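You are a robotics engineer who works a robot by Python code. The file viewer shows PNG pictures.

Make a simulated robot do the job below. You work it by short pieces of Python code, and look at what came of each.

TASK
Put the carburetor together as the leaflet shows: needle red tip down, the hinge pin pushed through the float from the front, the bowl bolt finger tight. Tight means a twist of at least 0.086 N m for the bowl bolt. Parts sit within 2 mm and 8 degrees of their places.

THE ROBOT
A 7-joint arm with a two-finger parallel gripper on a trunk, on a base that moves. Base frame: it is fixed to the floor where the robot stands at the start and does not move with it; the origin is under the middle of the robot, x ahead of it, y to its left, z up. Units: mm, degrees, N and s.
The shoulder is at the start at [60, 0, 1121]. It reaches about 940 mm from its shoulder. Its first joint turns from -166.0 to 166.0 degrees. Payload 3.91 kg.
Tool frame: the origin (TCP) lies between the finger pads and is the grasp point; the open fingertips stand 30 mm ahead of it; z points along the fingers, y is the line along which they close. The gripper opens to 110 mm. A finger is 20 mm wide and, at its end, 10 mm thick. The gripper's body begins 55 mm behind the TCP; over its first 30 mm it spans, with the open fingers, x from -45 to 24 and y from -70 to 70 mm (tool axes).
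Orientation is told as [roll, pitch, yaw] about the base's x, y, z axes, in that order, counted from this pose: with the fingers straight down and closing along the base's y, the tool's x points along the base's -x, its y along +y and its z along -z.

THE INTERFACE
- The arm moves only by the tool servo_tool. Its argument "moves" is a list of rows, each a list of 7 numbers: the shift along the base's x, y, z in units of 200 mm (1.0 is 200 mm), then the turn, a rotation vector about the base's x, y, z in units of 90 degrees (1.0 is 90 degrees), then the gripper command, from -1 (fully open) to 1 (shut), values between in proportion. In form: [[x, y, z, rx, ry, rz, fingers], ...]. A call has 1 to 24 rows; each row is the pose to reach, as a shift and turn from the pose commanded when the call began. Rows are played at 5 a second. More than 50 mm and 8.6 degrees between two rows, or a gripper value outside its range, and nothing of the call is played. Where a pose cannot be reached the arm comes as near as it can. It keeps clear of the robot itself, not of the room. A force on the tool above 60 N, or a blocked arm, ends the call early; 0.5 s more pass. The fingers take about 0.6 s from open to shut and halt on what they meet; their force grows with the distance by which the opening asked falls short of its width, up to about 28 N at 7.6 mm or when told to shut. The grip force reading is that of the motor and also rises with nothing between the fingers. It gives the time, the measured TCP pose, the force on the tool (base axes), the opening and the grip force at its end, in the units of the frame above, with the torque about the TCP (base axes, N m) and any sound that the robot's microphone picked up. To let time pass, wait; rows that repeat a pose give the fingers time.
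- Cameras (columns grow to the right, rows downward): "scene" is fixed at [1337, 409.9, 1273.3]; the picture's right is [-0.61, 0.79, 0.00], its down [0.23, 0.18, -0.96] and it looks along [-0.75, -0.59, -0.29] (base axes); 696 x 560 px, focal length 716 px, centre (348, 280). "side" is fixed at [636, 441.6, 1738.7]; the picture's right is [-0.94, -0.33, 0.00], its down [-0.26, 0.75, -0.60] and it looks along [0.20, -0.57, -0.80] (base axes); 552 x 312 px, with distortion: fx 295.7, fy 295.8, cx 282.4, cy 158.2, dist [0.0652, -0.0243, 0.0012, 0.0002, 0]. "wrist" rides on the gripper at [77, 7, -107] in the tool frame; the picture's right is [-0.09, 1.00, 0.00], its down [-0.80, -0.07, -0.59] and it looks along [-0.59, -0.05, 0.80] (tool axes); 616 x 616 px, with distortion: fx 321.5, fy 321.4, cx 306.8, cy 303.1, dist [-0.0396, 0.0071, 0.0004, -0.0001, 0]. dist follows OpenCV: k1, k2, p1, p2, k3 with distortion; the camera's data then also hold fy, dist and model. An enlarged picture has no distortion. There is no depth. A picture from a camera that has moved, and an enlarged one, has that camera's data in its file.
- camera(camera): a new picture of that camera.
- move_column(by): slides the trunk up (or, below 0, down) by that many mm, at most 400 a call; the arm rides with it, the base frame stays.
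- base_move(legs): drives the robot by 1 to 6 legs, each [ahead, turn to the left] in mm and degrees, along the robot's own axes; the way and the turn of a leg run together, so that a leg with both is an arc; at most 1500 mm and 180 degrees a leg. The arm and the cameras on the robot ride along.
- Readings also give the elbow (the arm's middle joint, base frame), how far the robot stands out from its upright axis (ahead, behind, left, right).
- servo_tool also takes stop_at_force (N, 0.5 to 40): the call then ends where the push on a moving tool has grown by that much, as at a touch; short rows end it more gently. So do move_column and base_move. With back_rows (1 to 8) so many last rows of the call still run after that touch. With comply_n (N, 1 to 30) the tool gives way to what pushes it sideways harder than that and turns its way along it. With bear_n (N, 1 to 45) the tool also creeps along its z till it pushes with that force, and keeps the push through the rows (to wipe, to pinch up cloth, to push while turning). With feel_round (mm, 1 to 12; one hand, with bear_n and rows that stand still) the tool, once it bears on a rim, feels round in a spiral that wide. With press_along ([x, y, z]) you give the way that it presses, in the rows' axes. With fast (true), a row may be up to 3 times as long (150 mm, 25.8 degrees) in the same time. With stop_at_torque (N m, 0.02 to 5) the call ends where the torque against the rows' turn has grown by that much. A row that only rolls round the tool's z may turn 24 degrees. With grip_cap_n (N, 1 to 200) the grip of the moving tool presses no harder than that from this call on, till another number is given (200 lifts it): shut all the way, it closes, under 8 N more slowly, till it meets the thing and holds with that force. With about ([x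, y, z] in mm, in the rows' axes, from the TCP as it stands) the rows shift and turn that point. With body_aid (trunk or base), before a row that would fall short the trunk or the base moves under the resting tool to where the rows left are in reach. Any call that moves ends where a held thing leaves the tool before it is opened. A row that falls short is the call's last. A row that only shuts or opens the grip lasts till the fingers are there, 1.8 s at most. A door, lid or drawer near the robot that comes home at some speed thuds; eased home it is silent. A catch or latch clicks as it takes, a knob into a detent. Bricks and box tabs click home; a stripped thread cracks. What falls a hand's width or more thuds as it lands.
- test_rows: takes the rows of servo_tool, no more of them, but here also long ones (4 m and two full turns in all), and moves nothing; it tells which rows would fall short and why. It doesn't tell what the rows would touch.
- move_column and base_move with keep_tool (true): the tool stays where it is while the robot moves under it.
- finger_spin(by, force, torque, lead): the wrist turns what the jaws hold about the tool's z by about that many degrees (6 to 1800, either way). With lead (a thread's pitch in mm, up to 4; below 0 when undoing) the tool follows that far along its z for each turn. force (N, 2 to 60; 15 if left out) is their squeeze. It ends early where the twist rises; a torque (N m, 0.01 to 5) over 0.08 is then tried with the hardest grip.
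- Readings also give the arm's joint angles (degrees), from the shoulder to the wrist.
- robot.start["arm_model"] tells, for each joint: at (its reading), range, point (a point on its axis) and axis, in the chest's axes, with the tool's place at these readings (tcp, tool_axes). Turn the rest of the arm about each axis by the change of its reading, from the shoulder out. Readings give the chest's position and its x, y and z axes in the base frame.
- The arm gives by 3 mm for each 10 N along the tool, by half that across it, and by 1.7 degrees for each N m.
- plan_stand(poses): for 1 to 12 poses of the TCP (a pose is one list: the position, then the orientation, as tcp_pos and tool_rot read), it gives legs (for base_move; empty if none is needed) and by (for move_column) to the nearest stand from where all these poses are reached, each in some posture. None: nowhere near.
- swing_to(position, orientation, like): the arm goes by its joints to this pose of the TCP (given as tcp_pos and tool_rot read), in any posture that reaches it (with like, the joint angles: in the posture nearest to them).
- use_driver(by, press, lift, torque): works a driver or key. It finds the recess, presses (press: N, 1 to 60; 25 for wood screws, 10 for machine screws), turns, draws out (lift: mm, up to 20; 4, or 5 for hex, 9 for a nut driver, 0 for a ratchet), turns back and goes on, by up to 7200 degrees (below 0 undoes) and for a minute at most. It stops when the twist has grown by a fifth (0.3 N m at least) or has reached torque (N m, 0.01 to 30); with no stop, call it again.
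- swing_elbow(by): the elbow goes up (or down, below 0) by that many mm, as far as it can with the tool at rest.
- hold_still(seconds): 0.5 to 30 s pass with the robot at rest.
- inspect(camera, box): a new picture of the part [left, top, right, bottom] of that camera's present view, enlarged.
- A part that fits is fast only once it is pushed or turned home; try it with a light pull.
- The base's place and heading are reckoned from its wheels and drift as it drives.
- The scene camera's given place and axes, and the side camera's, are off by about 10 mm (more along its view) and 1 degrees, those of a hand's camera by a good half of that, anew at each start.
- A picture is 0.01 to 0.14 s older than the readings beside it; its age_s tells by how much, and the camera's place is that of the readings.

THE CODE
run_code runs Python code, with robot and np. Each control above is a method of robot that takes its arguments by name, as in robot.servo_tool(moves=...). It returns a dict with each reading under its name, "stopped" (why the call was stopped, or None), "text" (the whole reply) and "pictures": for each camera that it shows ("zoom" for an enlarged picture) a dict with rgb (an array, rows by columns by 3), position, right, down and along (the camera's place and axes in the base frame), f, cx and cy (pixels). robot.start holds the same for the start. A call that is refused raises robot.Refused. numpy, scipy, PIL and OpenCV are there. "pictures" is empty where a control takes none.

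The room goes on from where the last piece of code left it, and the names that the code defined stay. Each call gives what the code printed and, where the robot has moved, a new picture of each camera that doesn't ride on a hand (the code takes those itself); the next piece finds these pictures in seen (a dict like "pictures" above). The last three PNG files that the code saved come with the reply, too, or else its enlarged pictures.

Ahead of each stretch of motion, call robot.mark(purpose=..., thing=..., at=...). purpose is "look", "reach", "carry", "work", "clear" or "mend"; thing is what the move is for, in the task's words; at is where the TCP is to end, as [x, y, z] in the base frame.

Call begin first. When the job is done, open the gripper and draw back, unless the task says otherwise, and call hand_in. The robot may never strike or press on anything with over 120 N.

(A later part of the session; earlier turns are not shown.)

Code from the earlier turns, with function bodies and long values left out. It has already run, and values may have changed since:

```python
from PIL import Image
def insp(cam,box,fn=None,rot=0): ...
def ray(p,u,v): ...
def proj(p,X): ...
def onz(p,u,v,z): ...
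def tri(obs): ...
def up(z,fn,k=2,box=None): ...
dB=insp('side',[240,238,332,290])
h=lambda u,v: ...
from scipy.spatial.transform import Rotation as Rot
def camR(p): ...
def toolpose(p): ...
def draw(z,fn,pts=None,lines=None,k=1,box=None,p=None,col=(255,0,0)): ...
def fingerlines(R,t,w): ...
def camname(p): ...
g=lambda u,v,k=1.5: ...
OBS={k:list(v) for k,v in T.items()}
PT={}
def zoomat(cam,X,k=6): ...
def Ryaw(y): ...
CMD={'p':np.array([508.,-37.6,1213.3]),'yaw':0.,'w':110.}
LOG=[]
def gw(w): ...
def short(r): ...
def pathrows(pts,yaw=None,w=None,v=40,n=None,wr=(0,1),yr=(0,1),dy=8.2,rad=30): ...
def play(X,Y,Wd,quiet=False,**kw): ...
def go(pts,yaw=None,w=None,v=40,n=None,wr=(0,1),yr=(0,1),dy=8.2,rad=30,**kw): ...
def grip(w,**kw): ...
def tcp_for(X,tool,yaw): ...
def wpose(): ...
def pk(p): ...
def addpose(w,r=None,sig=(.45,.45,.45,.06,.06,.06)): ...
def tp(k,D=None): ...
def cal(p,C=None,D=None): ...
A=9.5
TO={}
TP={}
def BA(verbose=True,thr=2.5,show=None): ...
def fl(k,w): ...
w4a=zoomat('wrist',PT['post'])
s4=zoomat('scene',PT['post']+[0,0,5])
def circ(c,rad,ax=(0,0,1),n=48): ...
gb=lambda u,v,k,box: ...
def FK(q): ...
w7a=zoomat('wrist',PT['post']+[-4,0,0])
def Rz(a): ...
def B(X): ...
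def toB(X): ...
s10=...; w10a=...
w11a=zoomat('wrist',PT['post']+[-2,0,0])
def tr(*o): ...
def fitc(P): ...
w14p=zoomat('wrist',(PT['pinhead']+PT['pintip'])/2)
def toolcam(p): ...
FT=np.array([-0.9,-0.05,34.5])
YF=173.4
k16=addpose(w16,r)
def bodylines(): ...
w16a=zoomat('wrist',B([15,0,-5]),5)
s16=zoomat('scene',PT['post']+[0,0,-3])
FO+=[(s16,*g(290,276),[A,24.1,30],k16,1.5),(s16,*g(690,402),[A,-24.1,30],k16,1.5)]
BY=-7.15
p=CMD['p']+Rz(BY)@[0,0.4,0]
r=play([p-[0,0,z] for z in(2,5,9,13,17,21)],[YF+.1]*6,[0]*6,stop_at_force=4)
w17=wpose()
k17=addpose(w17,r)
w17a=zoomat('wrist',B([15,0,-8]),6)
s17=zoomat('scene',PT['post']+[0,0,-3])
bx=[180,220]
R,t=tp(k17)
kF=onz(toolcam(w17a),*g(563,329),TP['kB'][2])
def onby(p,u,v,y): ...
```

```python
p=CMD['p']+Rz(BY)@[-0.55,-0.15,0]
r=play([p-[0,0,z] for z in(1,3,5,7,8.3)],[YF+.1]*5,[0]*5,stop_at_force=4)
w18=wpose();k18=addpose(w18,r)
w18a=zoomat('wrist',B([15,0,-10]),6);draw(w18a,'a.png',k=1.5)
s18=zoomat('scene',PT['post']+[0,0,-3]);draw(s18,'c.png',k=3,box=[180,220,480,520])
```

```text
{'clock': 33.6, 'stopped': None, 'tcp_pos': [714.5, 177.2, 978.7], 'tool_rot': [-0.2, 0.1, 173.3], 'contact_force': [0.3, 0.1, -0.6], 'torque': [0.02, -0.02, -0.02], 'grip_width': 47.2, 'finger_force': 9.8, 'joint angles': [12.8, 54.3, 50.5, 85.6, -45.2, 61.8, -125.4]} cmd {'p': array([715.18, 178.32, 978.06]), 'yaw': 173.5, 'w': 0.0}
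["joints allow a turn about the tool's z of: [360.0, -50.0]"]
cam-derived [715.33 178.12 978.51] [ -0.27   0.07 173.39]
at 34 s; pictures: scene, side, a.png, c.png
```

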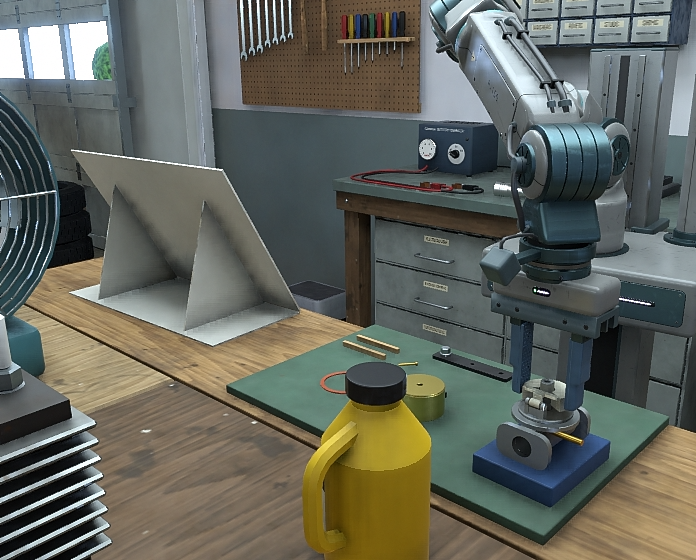

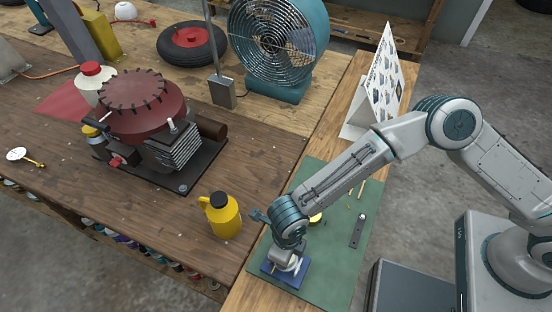

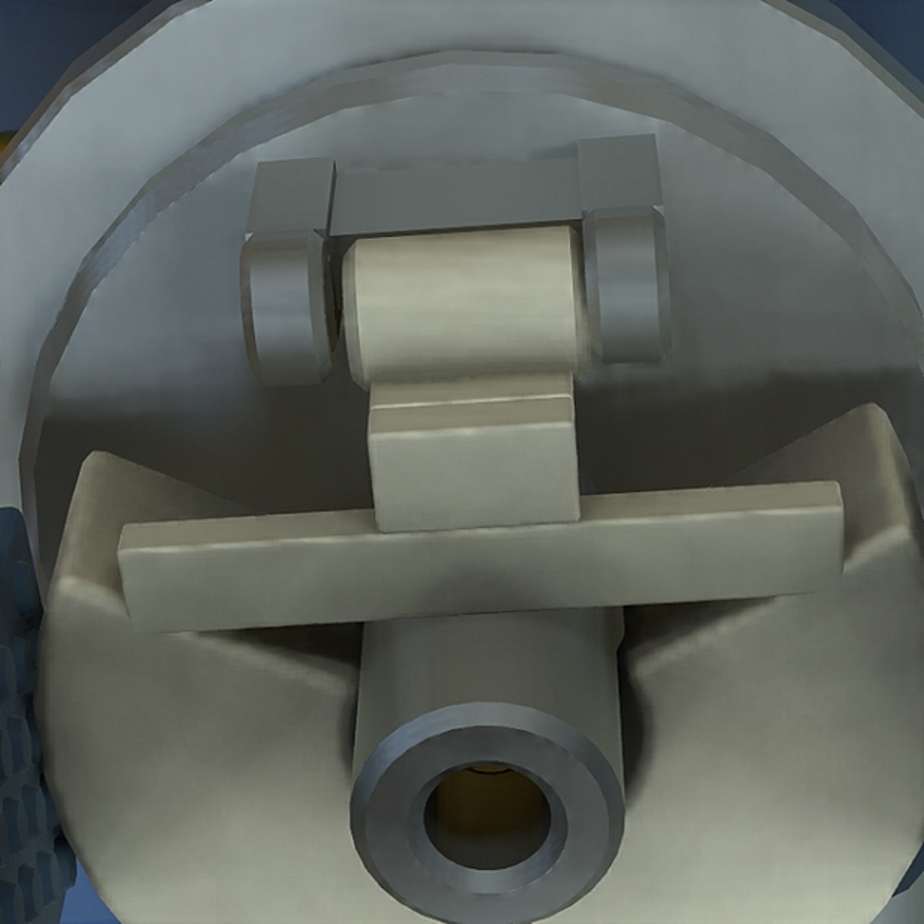

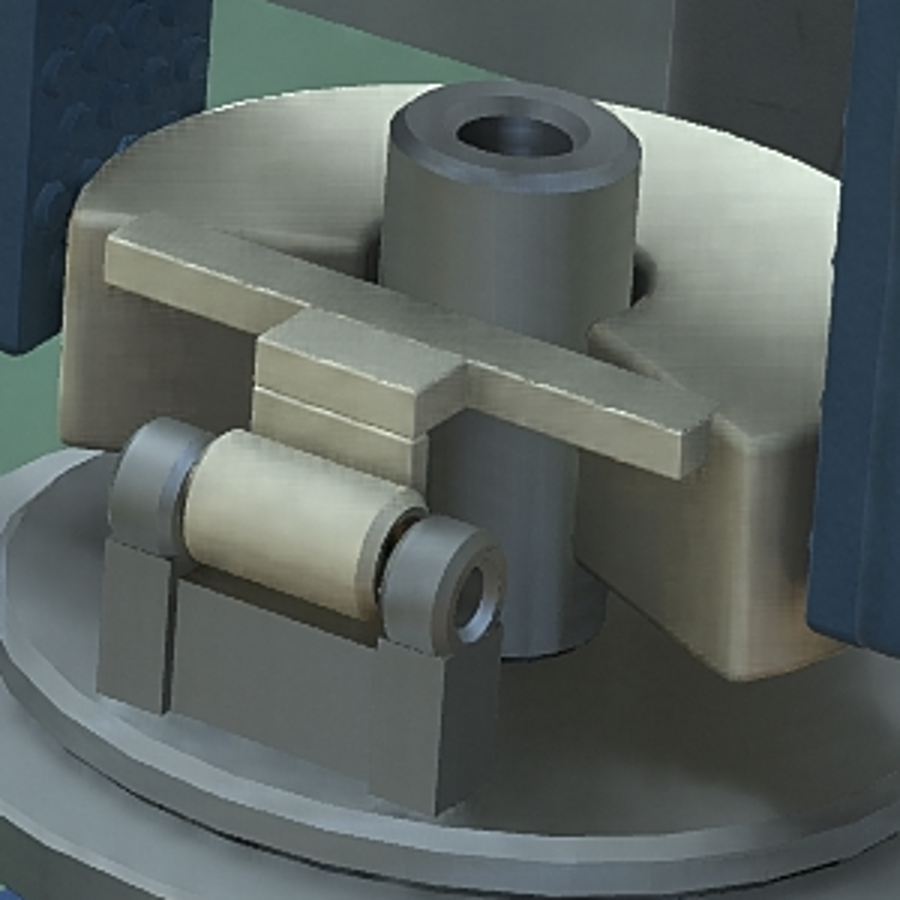

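```python
robot.mark(purpose='clear',thing='float',at=(CMD['p']+[0,0,40]).tolist())
r=grip(60)
w19=wpose()
w19a=zoomat('wrist',B([15,0,-10]),6);draw(w19a,'a.png',k=1.5)
s19=zoomat('scene',PT['post']+[0,0,-3]);draw(s19,'c.png',k=3,box=[180,220,480,520])
CMD['pitch']=0.
def Rtool(y,pt): return Ryaw(y)@Rot.from_euler('y',pt,degrees=True).as_matrix()
def mkrows(X,Y,Wd,Pt):
    R0=Rtool(CMD['yaw'],CMD['pitch'])
    return [[*map(float,(x-CMD['p'])/200),*map(float,Rot.from_matrix(Rtool(y,pt)@R0.T).as_rotvec(degrees=True)/90),gw(w)] for x,y,w,pt in zip(X,Y,Wd,Pt)]
def play(X,Y,Wd,quiet=False,pitch=None,chunk=24,**kw):
    n=len(X);Pt=np.full(n,CMD['pitch']) if pitch is None else (np.array(pitch,float) if np.ndim(pitch) else np.linspace(CMD['pitch'],pitch,n+1)[1:])
    for i in range(0,n,chunk):
        s=slice(i,i+chunk)
        r=robot.servo_tool(moves=mkrows(X[s],Y[s],Wd[s],Pt[s]),**kw);j=min(i+chunk,n)-1
        if r['stopped']:
            yy=r['tool_rot'][2];yy+=360*np.round((Y[j]-yy)/360)
            CMD.update(p=np.array(r['tcp_pos'],float),yaw=yy,w=float(Wd[j]),pitch=float(Pt[j]));break
        CMD.update(p=np.array(X[j],float),yaw=float(Y[j]),w=float(Wd[j]),pitch=float(Pt[j]))
    LOG.append((dict(CMD),{k:v for k,v in r.items() if k!='pictures'}))
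    if not quiet: short(r)
    return r
d=PT['pintip']-PT['pinhead'];print(d,np.degrees(np.arctan2(d[1],d[0])),np.degrees(np.arcsin(d[2]/np.linalg.norm(d))),np.linalg.norm(d))
u=d/np.linalg.norm(d);H=PT['pinhead']
def pinlines(H,u): return [circ(H-1.4*u,2.55,u),circ(H-1*u,3,u),circ(H+1.4*u,3,u),circ(H+22.8*u,1.4,u),circ(H+24.8*u,.6,u)]
draw(w14p,'b.png',lines=pinlines(H,u),p=cal(w14p),k=2.3,box=[140,200,540,400])
```

```text
{'clock': 34.2, 'stopped': None, 'tcp_pos': [714.5, 177.3, 978.5], 'tool_rot': [-0.1, 0.1, 173.3], 'contact_force': [0.2, 0.2, 0.3], 'torque': [-0.01, 0.02, 0.0], 'grip_width': 60.3, 'finger_force': 0.1, 'joint angles': [12.7, 54.3, 50.5, 85.5, -45.2, 61.8, -125.4]} cmd {'p': array([715.18, 178.32, 978.06]), 'yaw': 173.5, 'w': 60.0}
['mean force: [-0.06, 0.32, 0.12]', "joints allow a turn about the tool's z of: [360.0, -50.0]"]
cam-derived [715.39 178.19 978.34] [ -0.23   0.05 173.38]
[ 14.38 -20.09  -1.49] -54.40088068689957 -3.4554030462975063 24.751339834733166
at 34 s; pictures: scene, side, a.png, c.png, b.png
```

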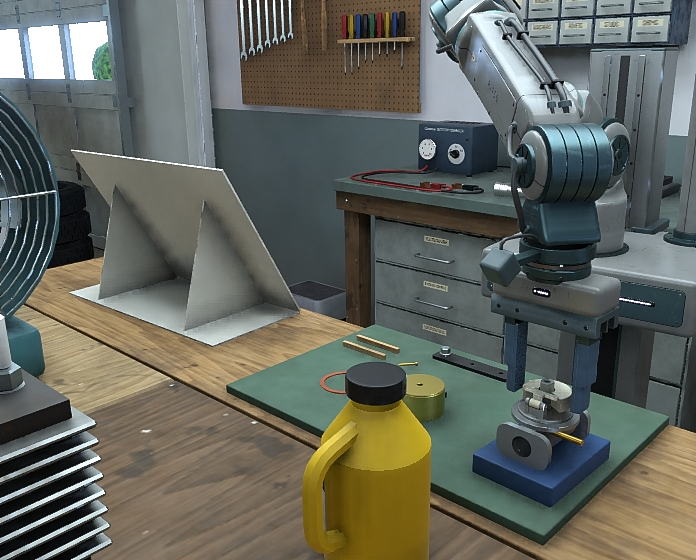

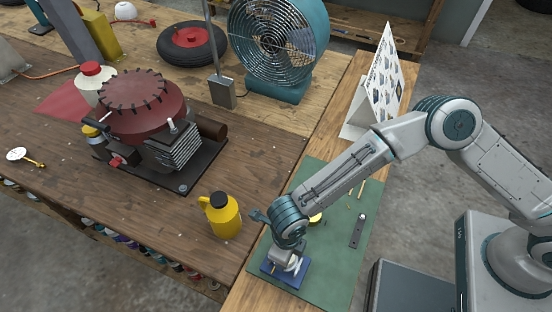

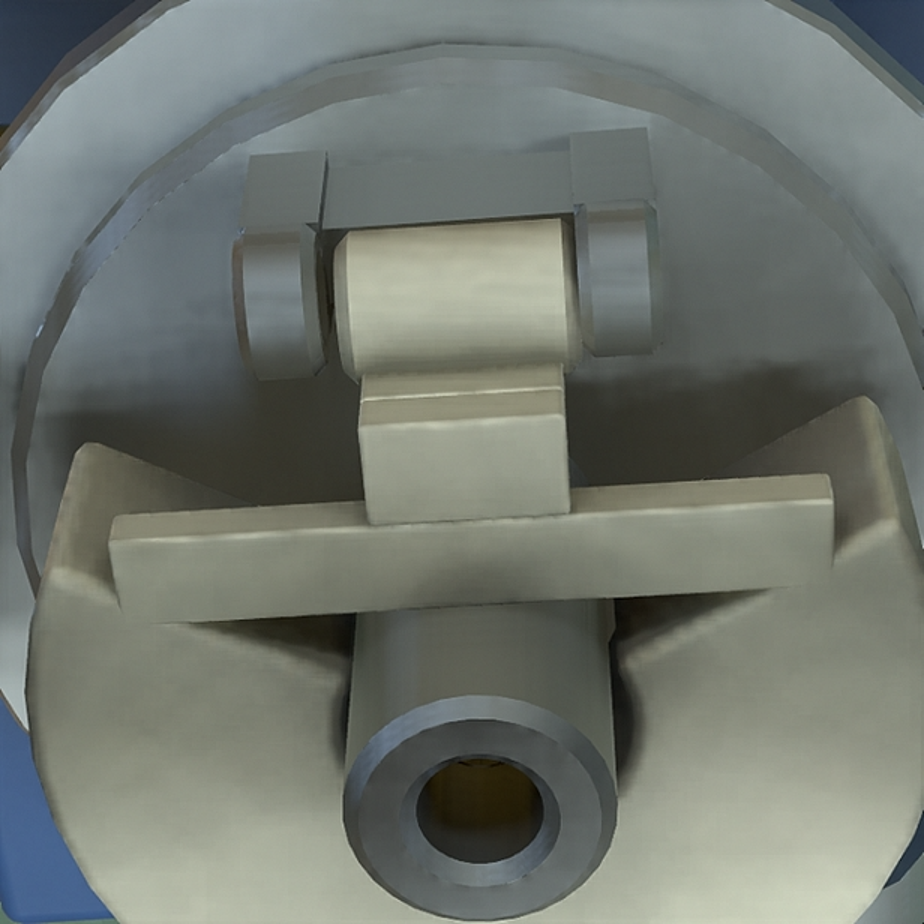

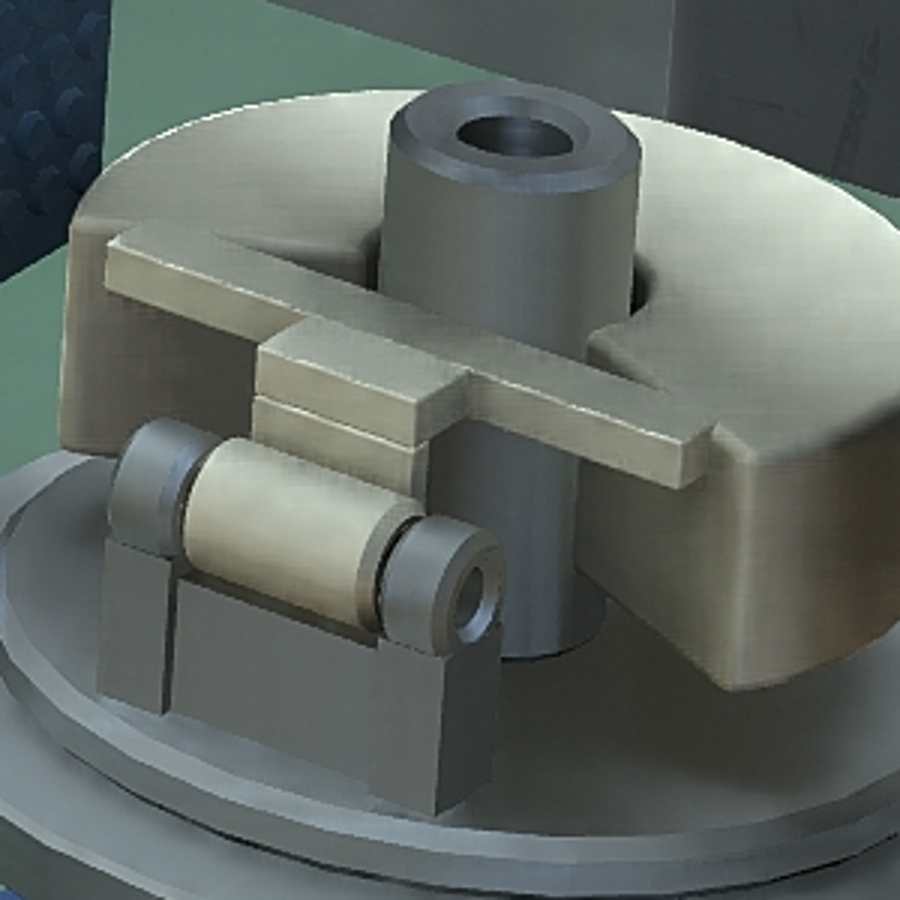

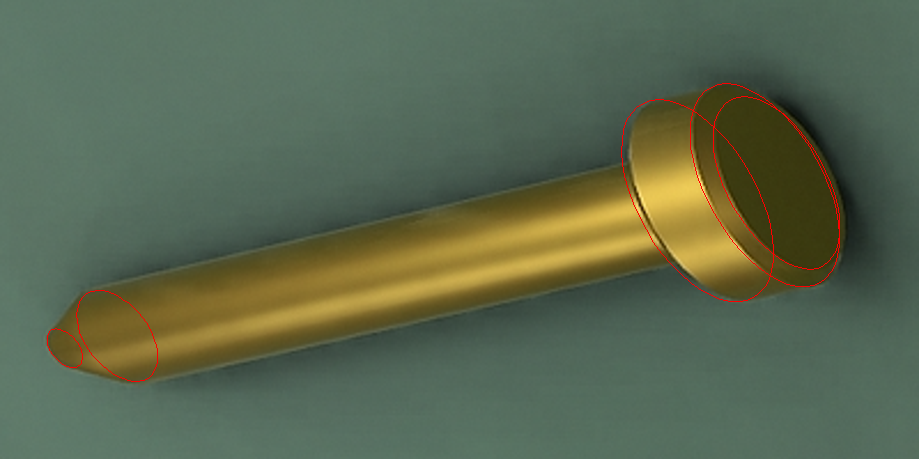

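```python
YP=125.6;PP=-4.0
G=H-Rtool(YP,PP)@[6.3,0,27.7];print(G)
robot.mark(purpose='reach',thing='hinge pin',at=G.tolist())
p=CMD['p']
X,Y,Wd=pathrows([p+[0,0,62],G+[5,5,85],G+[0,0,7]],yaw=YP,w=16,v=42,wr=(.3,.75),yr=(.22,.85),rad=32)
n=len(X);r=play(X,Y,Wd,pitch=PP*np.clip((np.arange(1,n+1)/n-.25)/.55,0,1),grip_cap_n=200)
w20=wpose();k20=addpose(w20,r);Image.fromarray(w20['rgb']).save('a.png')
w20a=zoomat('wrist',H+8*u);draw(w20a,'b.png',lines=pinlines(H,u)+fl(k20,r['grip_width']),p=cal(w20a),k=1.5)
s20=zoomat('scene',H+[0,0,10]);draw(s20,'c.png',lines=fl(k20,r['grip_width']),p=cal(s20),k=3,box=[180,130,480,430])
```

```text
[576.36 -56.91 902.79]
{'clock': 37.3, 'stopped': None, 'tcp_pos': [576.5, -57.3, 909.8], 'tool_rot': [0.2, -4.0, 125.7], 'contact_force': [0.8, 0.2, 0.2], 'torque': [0.0, 0.01, -0.01], 'grip_width': 15.8, 'finger_force': 0.1, 'joint angles': [40.1, 41.4, 38.3, 119.8, -39.2, 35.3, -100.2]} cmd {'p': array([576.36, -56.91, 909.79]), 'yaw': 125.6, 'w': 16.0, 'pitch': -4.0}
["joints allow a turn about the tool's z of: [360.0, -90.0]"]
cam-derived [575.7  -56.75 908.28] [  0.29  -4.01 125.55]
at 37 s; pictures: scene, side, a.png, b.png, c.png
```

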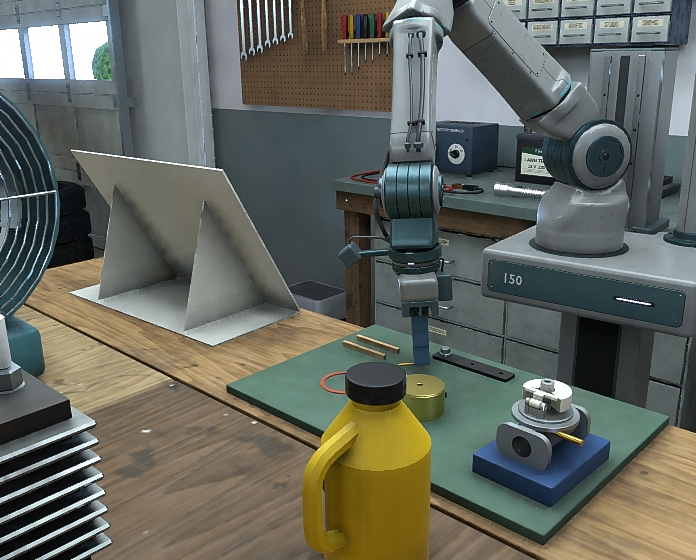

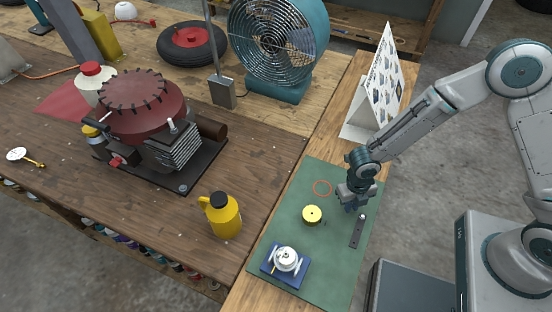

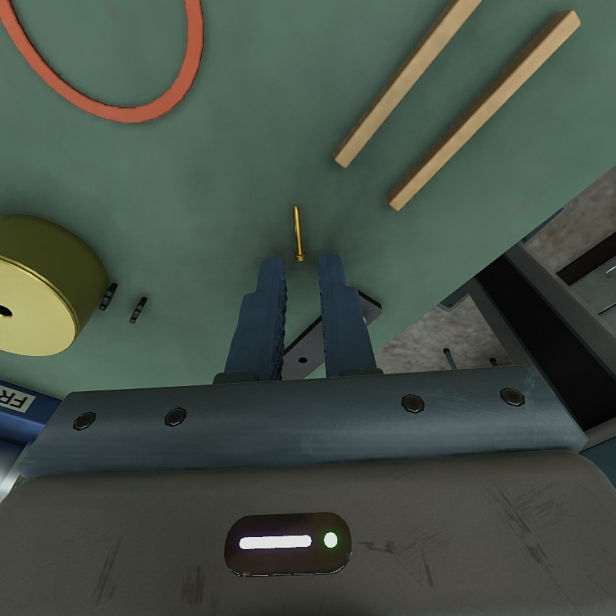

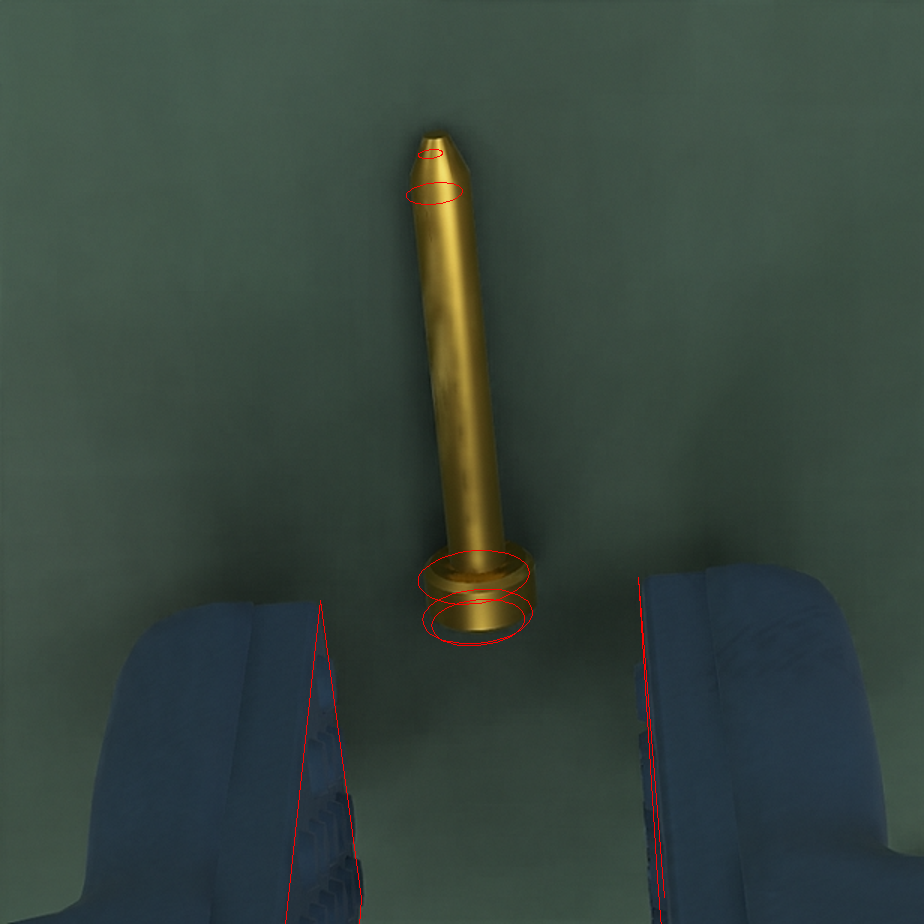

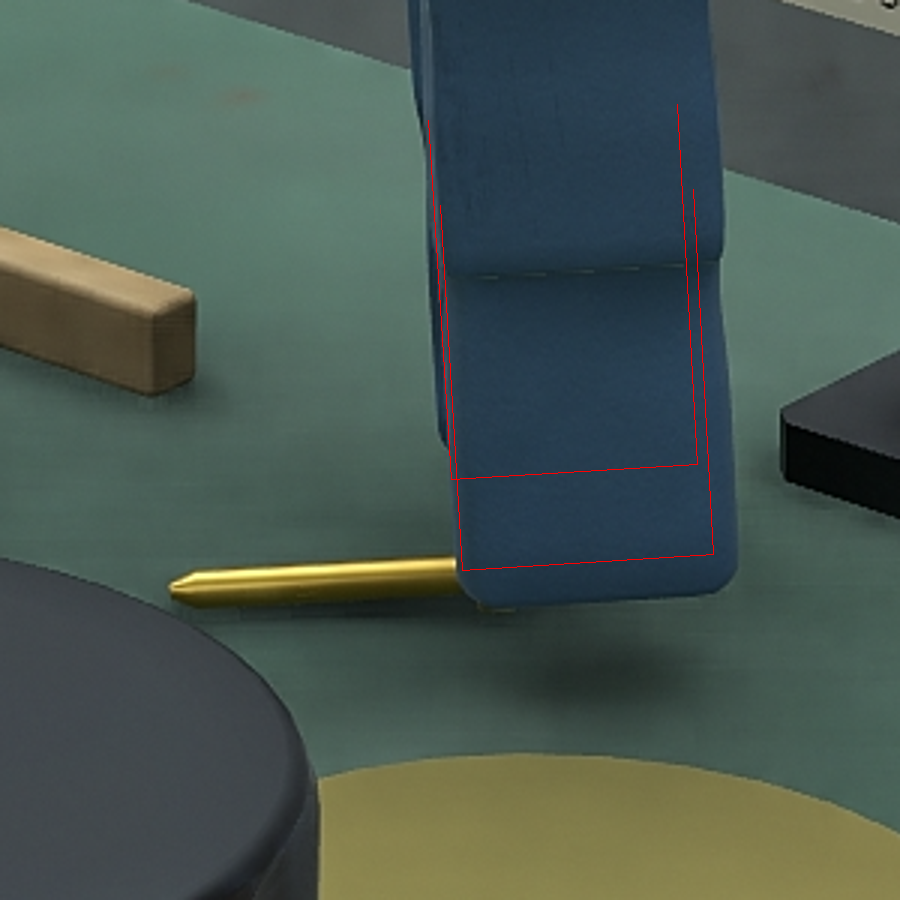

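```python
w20b=insp('wrist',[0,210,150,360]);w20r=insp('wrist',[0,0,210,210]);w20s=insp('wrist',[320,125,423,228])
OBS['pintip'].append((w20a,*g(435,138),1.5));OBS['pinhead'].append((w20a,*g(481,586),1.5))
BA(show=['pinhead','pintip'],thr=5)
R,t=tp(k20);H=PT['pinhead'];print(R.T@(H-t),R.T@(PT['pintip']-t))
draw(w20r,'a.png',k=1.5);draw(w20b,'b.png',k=1.5);draw(w20s,'c.png',k=1.5)
```

```text
finger wrist [9.5, 11.6, 30] [-5.07  0.84]
{'wrist': array([-0.03, -4.83,  0.13,  0.19,  0.78, -0.09]), 'scene': array([  3.35,  -1.35, -15.04,  -0.33,  -0.08,   0.86]), 'side': array([-0.92, -1.58,  5.46,  0.02,  0.27, -0.06])} [0.26 0.28 0.2  0.1  0.09 0.07] rms 0.4980897998138822
pose [ 715.5   177.81 1007.97] [-0.68 -0.09  0.27 -0.02  0.    0.  ]
pose [716.   178.32 986.97] [-0.65 -0.53  0.55  0.01  0.    0.01]
pose [714.92 177.66 978.61] [-0.  0. -0.  0. -0. -0.]
pose [575.99 -56.42 909.22] [-0.11  0.6   0.18  0.    0.   -0.  ]
pintip [593.34 -80.68 873.13] [0.36 0.32 0.37]
pinhead [578.92 -60.57 874.65] [0.34 0.31 0.34]
tool jetbot [ 5.91  0.19 44.55] [0.14 0.1  0.21]
tool nsh [ 5.99 -0.   40.35] [0.13 0.09 0.2 ]
tool fB [ 12.01 -17.59  19.82] [0.16 0.09 0.23]
tool fF [11.51 18.19 19.97] [0.19 0.1  0.28]
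tool kB [19.67 -5.78 28.39] [0.17 0.1  0.25]
[ 7.48 -0.11 34.13] [32.28 -0.12 33.92]
at 37 s; pictures: a.png, b.png, c.png
```

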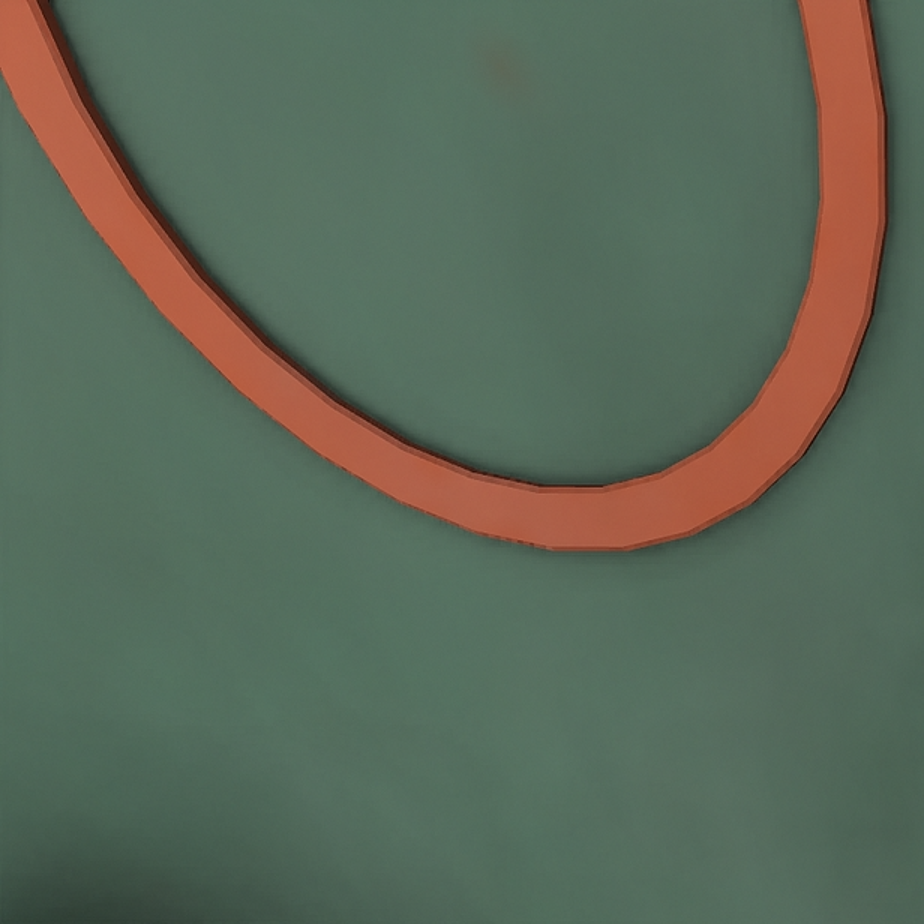

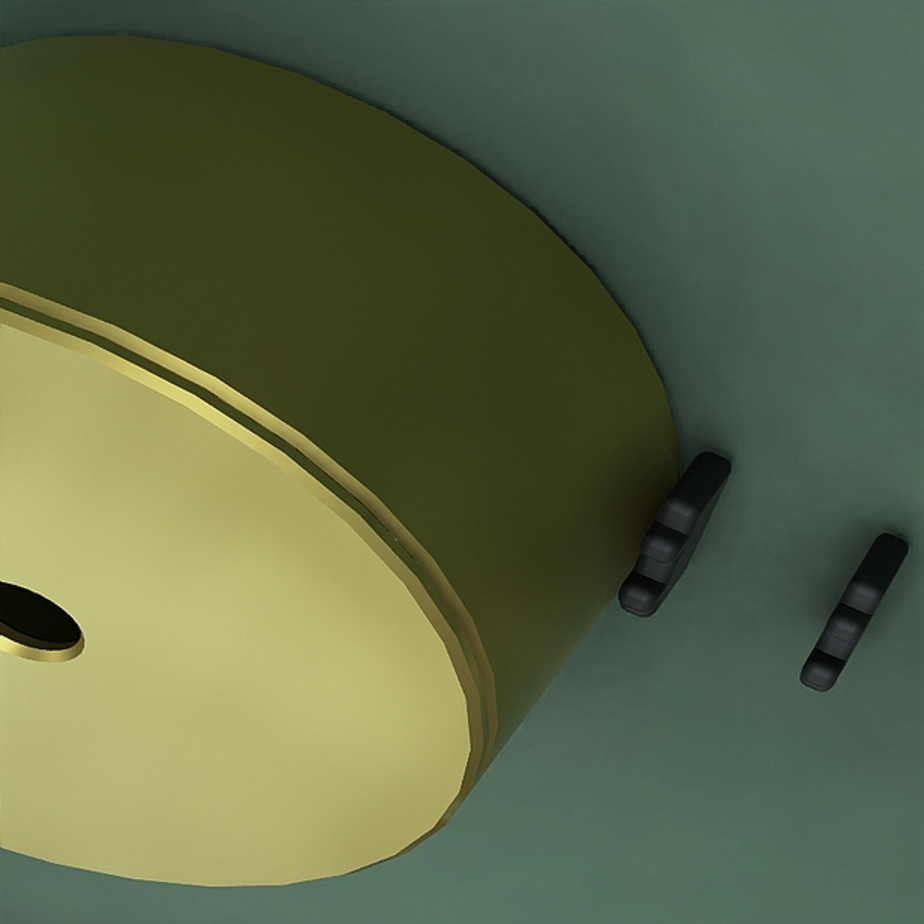

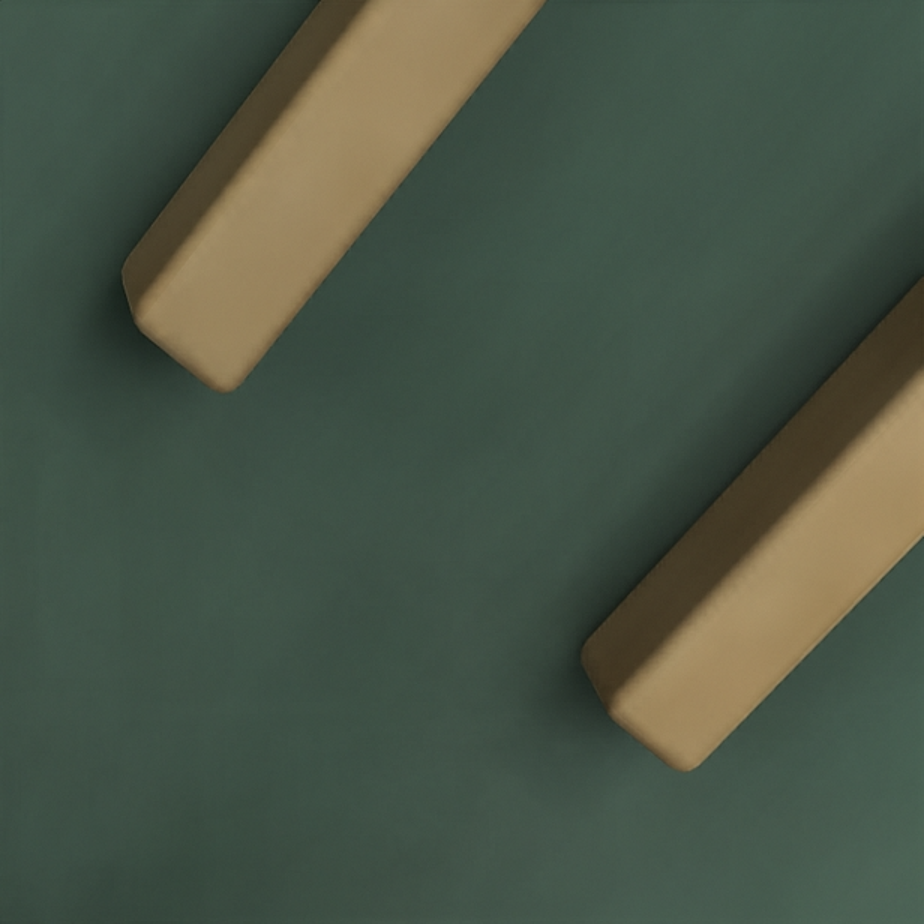

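```python
d=R@np.array([1.18,-0.11,6.45]);p=CMD['p']
r=play([p+d*f for f in(.35,.75,1)],[YP]*3,[16]*3,stop_at_force=4)
w21=wpose();k21=addpose(w21,r)
w21a=zoomat('wrist',H+8*u);draw(w21a,'b.png',k=1.5)
s21=zoomat('scene',H+[0,0,10]);draw(s21,'c.png',lines=fl(k21,r['grip_width']),p=cal(s21),k=3,box=[180,130,480,430])
```

```text
{'clock': 38.3, 'stopped': None, 'tcp_pos': [577.0, -56.6, 903.0], 'tool_rot': [0.2, -4.0, 125.7], 'contact_force': [0.5, 0.2, -0.4], 'torque': [-0.02, -0.01, -0.01], 'grip_width': 15.8, 'finger_force': 0.0, 'joint angles': [39.5, 42.1, 37.5, 119.6, -39.9, 34.7, -99.8]} cmd {'p': array([576.85, -57.45, 903.28]), 'yaw': 125.6, 'w': 16.0, 'pitch': -4.0}
["joints allow a turn about the tool's z of: [360.0, -90.0]"]
cam-derived [577.56 -57.2  903.64] [  0.21  -3.91 125.54]
at 38 s; pictures: scene, side, b.png, c.png
```

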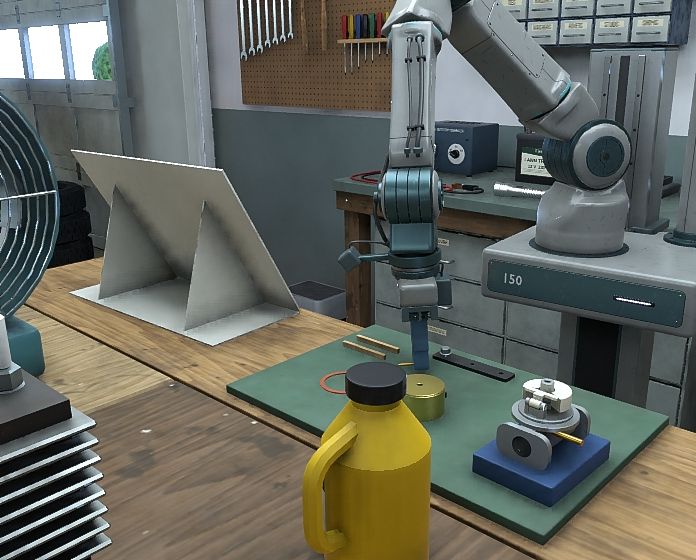

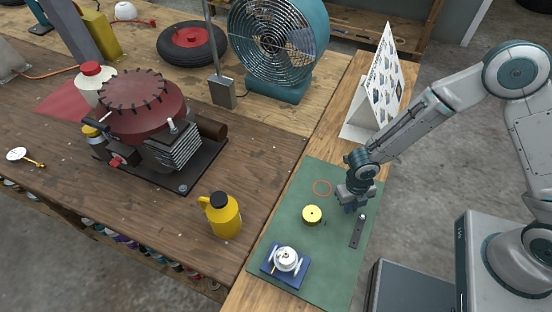

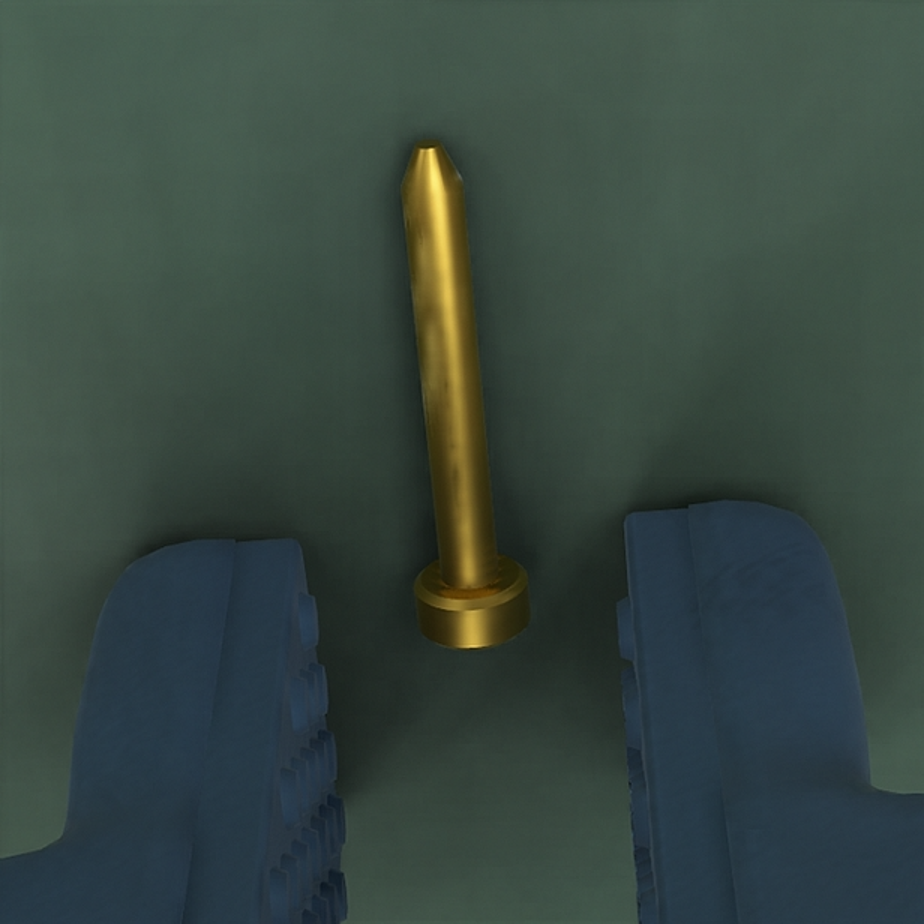

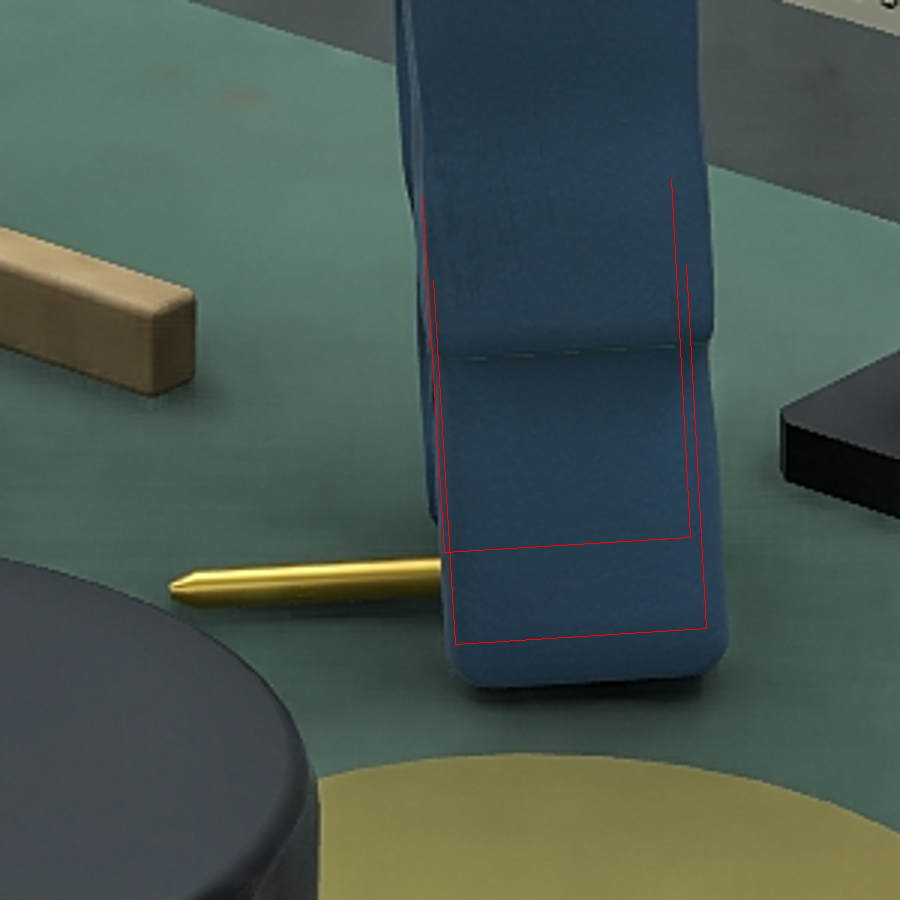

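```python
r=grip(0,grip_cap_n=22)
w22=wpose();k22=addpose(w22,r)
w22a=zoomat('wrist',H+8*u);draw(w22a,'b.png',k=1.5)
s22=zoomat('scene',H+[0,0,10]);draw(s22,'c.png',k=3,box=[180,130,480,430])
print(onz(toolcam(w21a),*g(472,601),27.7),onz(toolcam(w21a),*g(426,146),27.5))
```

```text
{'clock': 39.1, 'stopped': None, 'tcp_pos': [576.5, -58.4, 902.9], 'tool_rot': [0.2, -4.0, 125.7], 'contact_force': [1.0, -0.4, -0.2], 'torque': [-0.01, 0.01, -0.03], 'grip_width': 4.8, 'finger_force': 26.1, 'joint angles': [39.6, 42.1, 37.5, 119.7, -40.0, 34.6, -99.9]} cmd {'p': array([576.85, -57.45, 903.28]), 'yaw': 125.6, 'w': 0.0, 'pitch': -4.0}
['mean force: [0.27, -0.11, 0.11]', "joints allow a turn about the tool's z of: [360.0, -90.0]"]
cam-derived [576.13 -58.85 902.88] [  0.24  -3.94 125.75]
[ 6.25  0.31 27.7 ] [31.06  0.3  27.5 ]
at 39 s; pictures: scene, side, b.png, c.png
```

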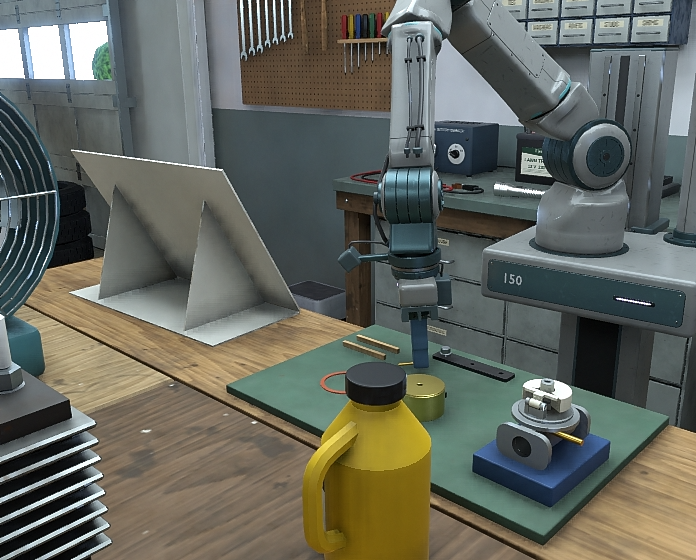

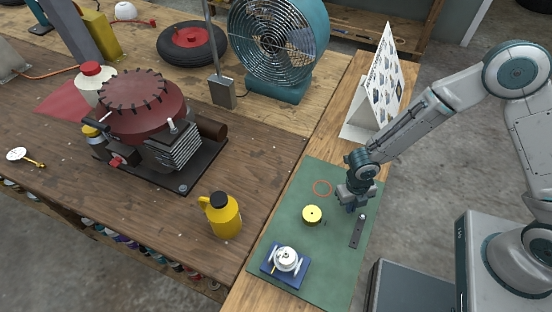

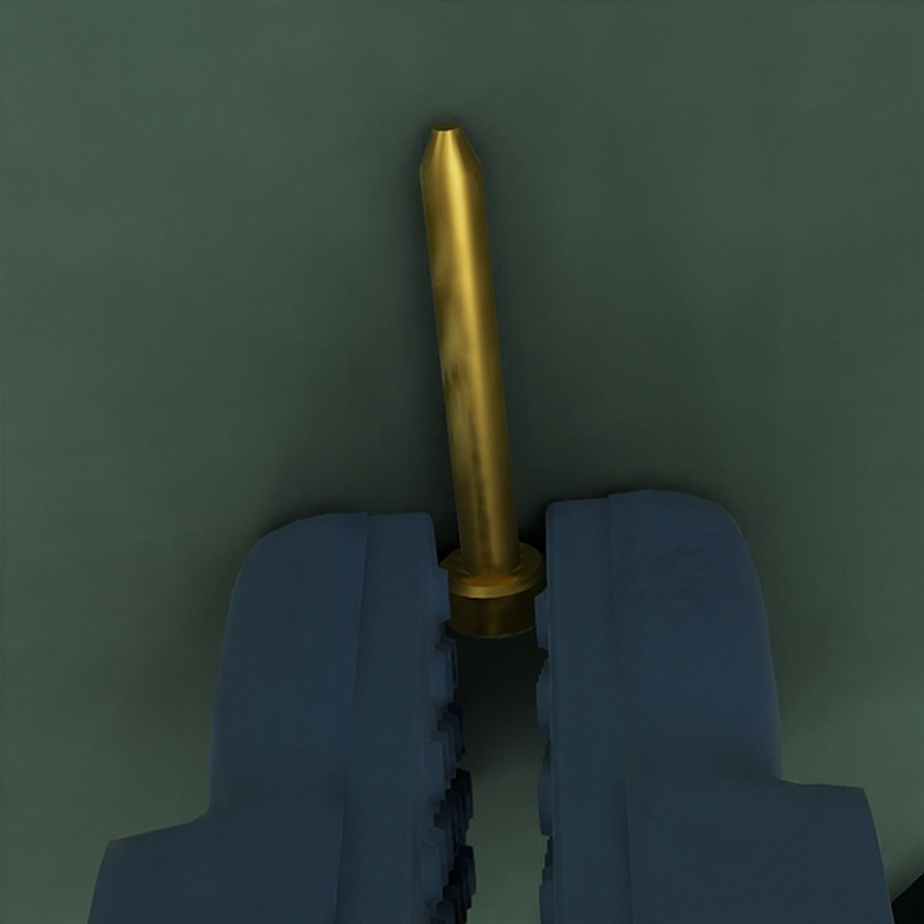

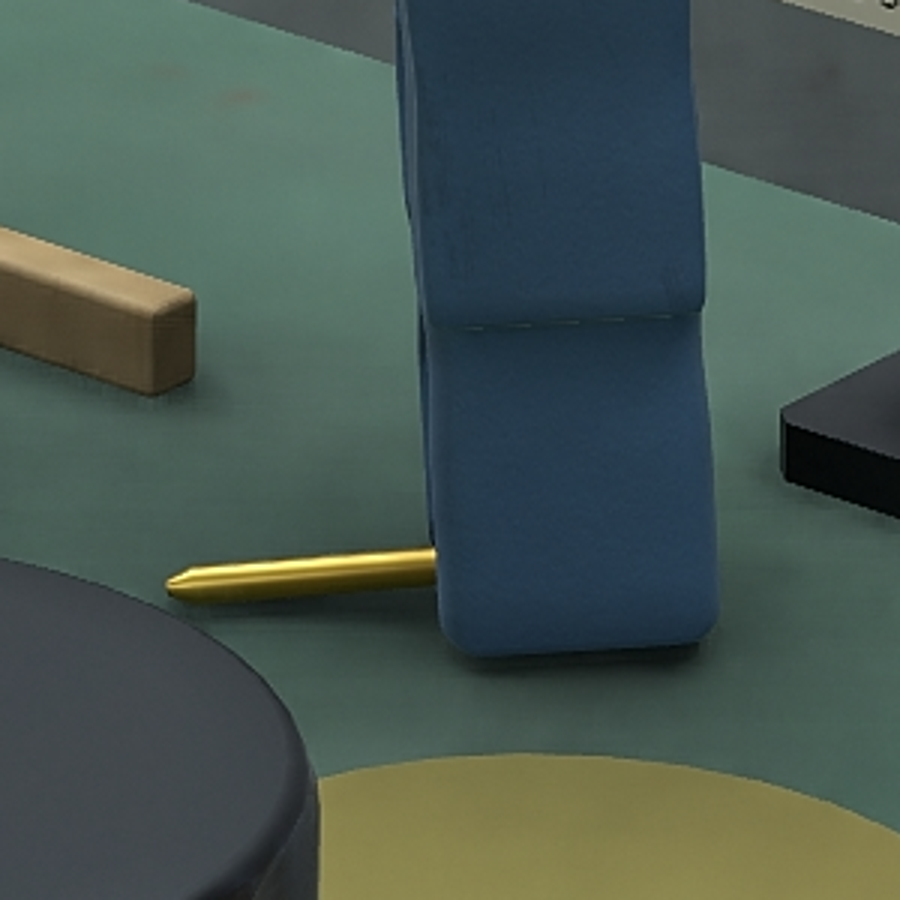

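```python
def mkrows(X,Y,Wd,Pt):
    R0=Rtool(CMD['yaw'],CMD['pitch']);rows=[]
    for x,y,w,pt in zip(X,Y,Wd,Pt):
        v=Rot.from_matrix(Rtool(y,pt)@R0.T).as_rotvec(degrees=True)
        if abs(y-CMD['yaw'])>90 and v[2]*(y-CMD['yaw'])<0: v=v-360*v/np.linalg.norm(v)
        rows.append([*map(float,(x-CMD['p'])/200),*map(float,v/90),gw(w)])
    return rows
YI=BY-90
G=B([19.9,-16,-16.5])-Rtool(YI,0)@[31,0,27.5];print(G)
p=CMD['p']
X,Y,Wd=pathrows([p+[0,0,85],G+[-5,-10,48],G],yaw=YI,v=35,yr=(.08,.88),dy=14,n=24,rad=40)
n=len(X);Pt=PP*(1-np.clip((np.arange(1,n+1)/n-.1)/.4,0,1));print(np.c_[X,Y,Pt])
print(robot.test_rows(moves=mkrows(X,Y,Wd,Pt))['text'])
```

```text
[728.97 129.11 978.75]
[[ 576.85  -57.45  904.87  125.6    -4.  ]
 [ 576.85  -57.45  909.65  125.58   -4.  ]
 [ 576.85  -57.45  917.61  122.26   -3.75]
 [ 576.85  -57.45  928.77  113.22   -3.33]
 [ 576.85  -57.45  943.1   100.18   -2.92]
 [ 577.57  -56.58  960.56   87.     -2.5 ]
 [ 582.23  -50.99  978.05   73.81   -2.08]
 [ 591.69  -39.64  989.87   60.63   -1.67]
 [ 603.38  -25.61  995.22   47.45   -1.25]
 [ 615.45  -11.12  998.37   34.26   -0.83]
 [ 627.52    3.36 1001.53   21.08   -0.42]
 [ 639.59   17.85 1004.69    7.9    -0.  ]
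 [ 651.66   32.33 1007.84   -5.29   -0.  ]
 [ 663.73   46.82 1011.    -18.47   -0.  ]
 [ 675.8    61.3  1014.15  -31.65   -0.  ]
 [ 687.87   75.79 1017.31  -44.84   -0.  ]
 [ 699.94   90.28 1020.41  -58.02   -0.  ]
 [ 712.04  104.99 1021.26  -71.2    -0.  ]
 [ 722.11  117.75 1015.48  -84.29   -0.  ]
 [ 726.34  123.89 1003.56  -93.56   -0.  ]
 [ 727.52  126.2   992.72  -97.11   -0.  ]
 [ 728.32  127.82  984.96  -97.15   -0.  ]
 [ 728.81  128.79  980.3   -97.15   -0.  ]
 [ 728.97  129.11  978.75  -97.15   -0.  ]]
every row is in reach
at 39 s; pictures: scene, side
```

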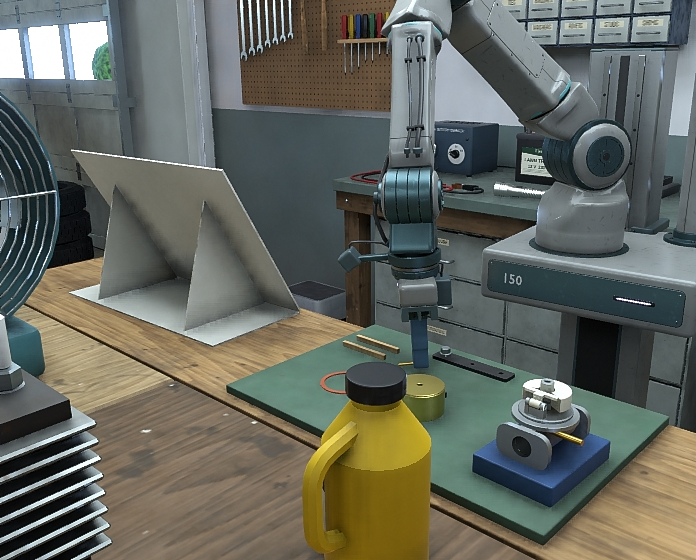

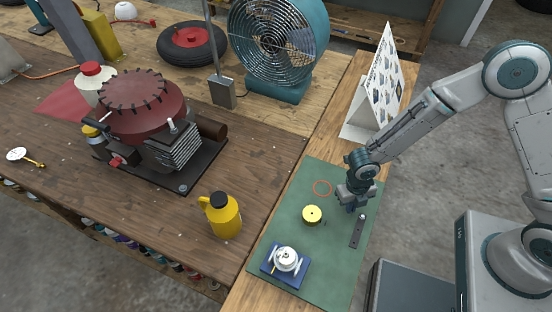

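```python
robot.mark(purpose='carry',thing='hinge pin',at=G.tolist())
r=play(X,Y,Wd,pitch=Pt,fast=True)
w23=wpose();k23=addpose(w23,r)
w23a=zoomat('wrist',B([20,-20,-17.5]),5);draw(w23a,'a.png',pts=[PT[k] for k in('pFo','pFi','pBo','pBr','pFr','post')],p=cal(w23a),k=1.5)
w23b=zoomat('wrist',B([12,0,-17.5]),6);draw(w23b,'b.png',pts=[PT[k] for k in('pFo','pFi','pBo','pBr','pFr','post')],p=cal(w23b),k=1.5)
s23=zoomat('scene',B([20,-15,-17.5]));draw(s23,'c.png',k=3,box=[180,150,510,420])
```

```text
{'clock': 44.2, 'stopped': None, 'tcp_pos': [729.4, 128.9, 978.1], 'tool_rot': [0.1, 0.0, -97.2], 'contact_force': [-0.1, 0.2, 0.5], 'torque': [0.0, -0.02, 0.01], 'grip_width': 4.8, 'finger_force': 26.6, 'joint angles': [-18.8, 43.6, -9.3, 85.3, 8.1, 51.6, 104.1]} cmd {'p': array([728.97, 129.11, 978.75]), 'yaw': -97.15, 'w': 0.0, 'pitch': -0.0}
["joints allow a turn about the tool's z of: [100.0, -320.0]"]
cam-derived [729.38 128.5  978.96] [  0.06   0.01 -97.21]
at 44 s; pictures: scene, side, a.png, b.png, c.png
```

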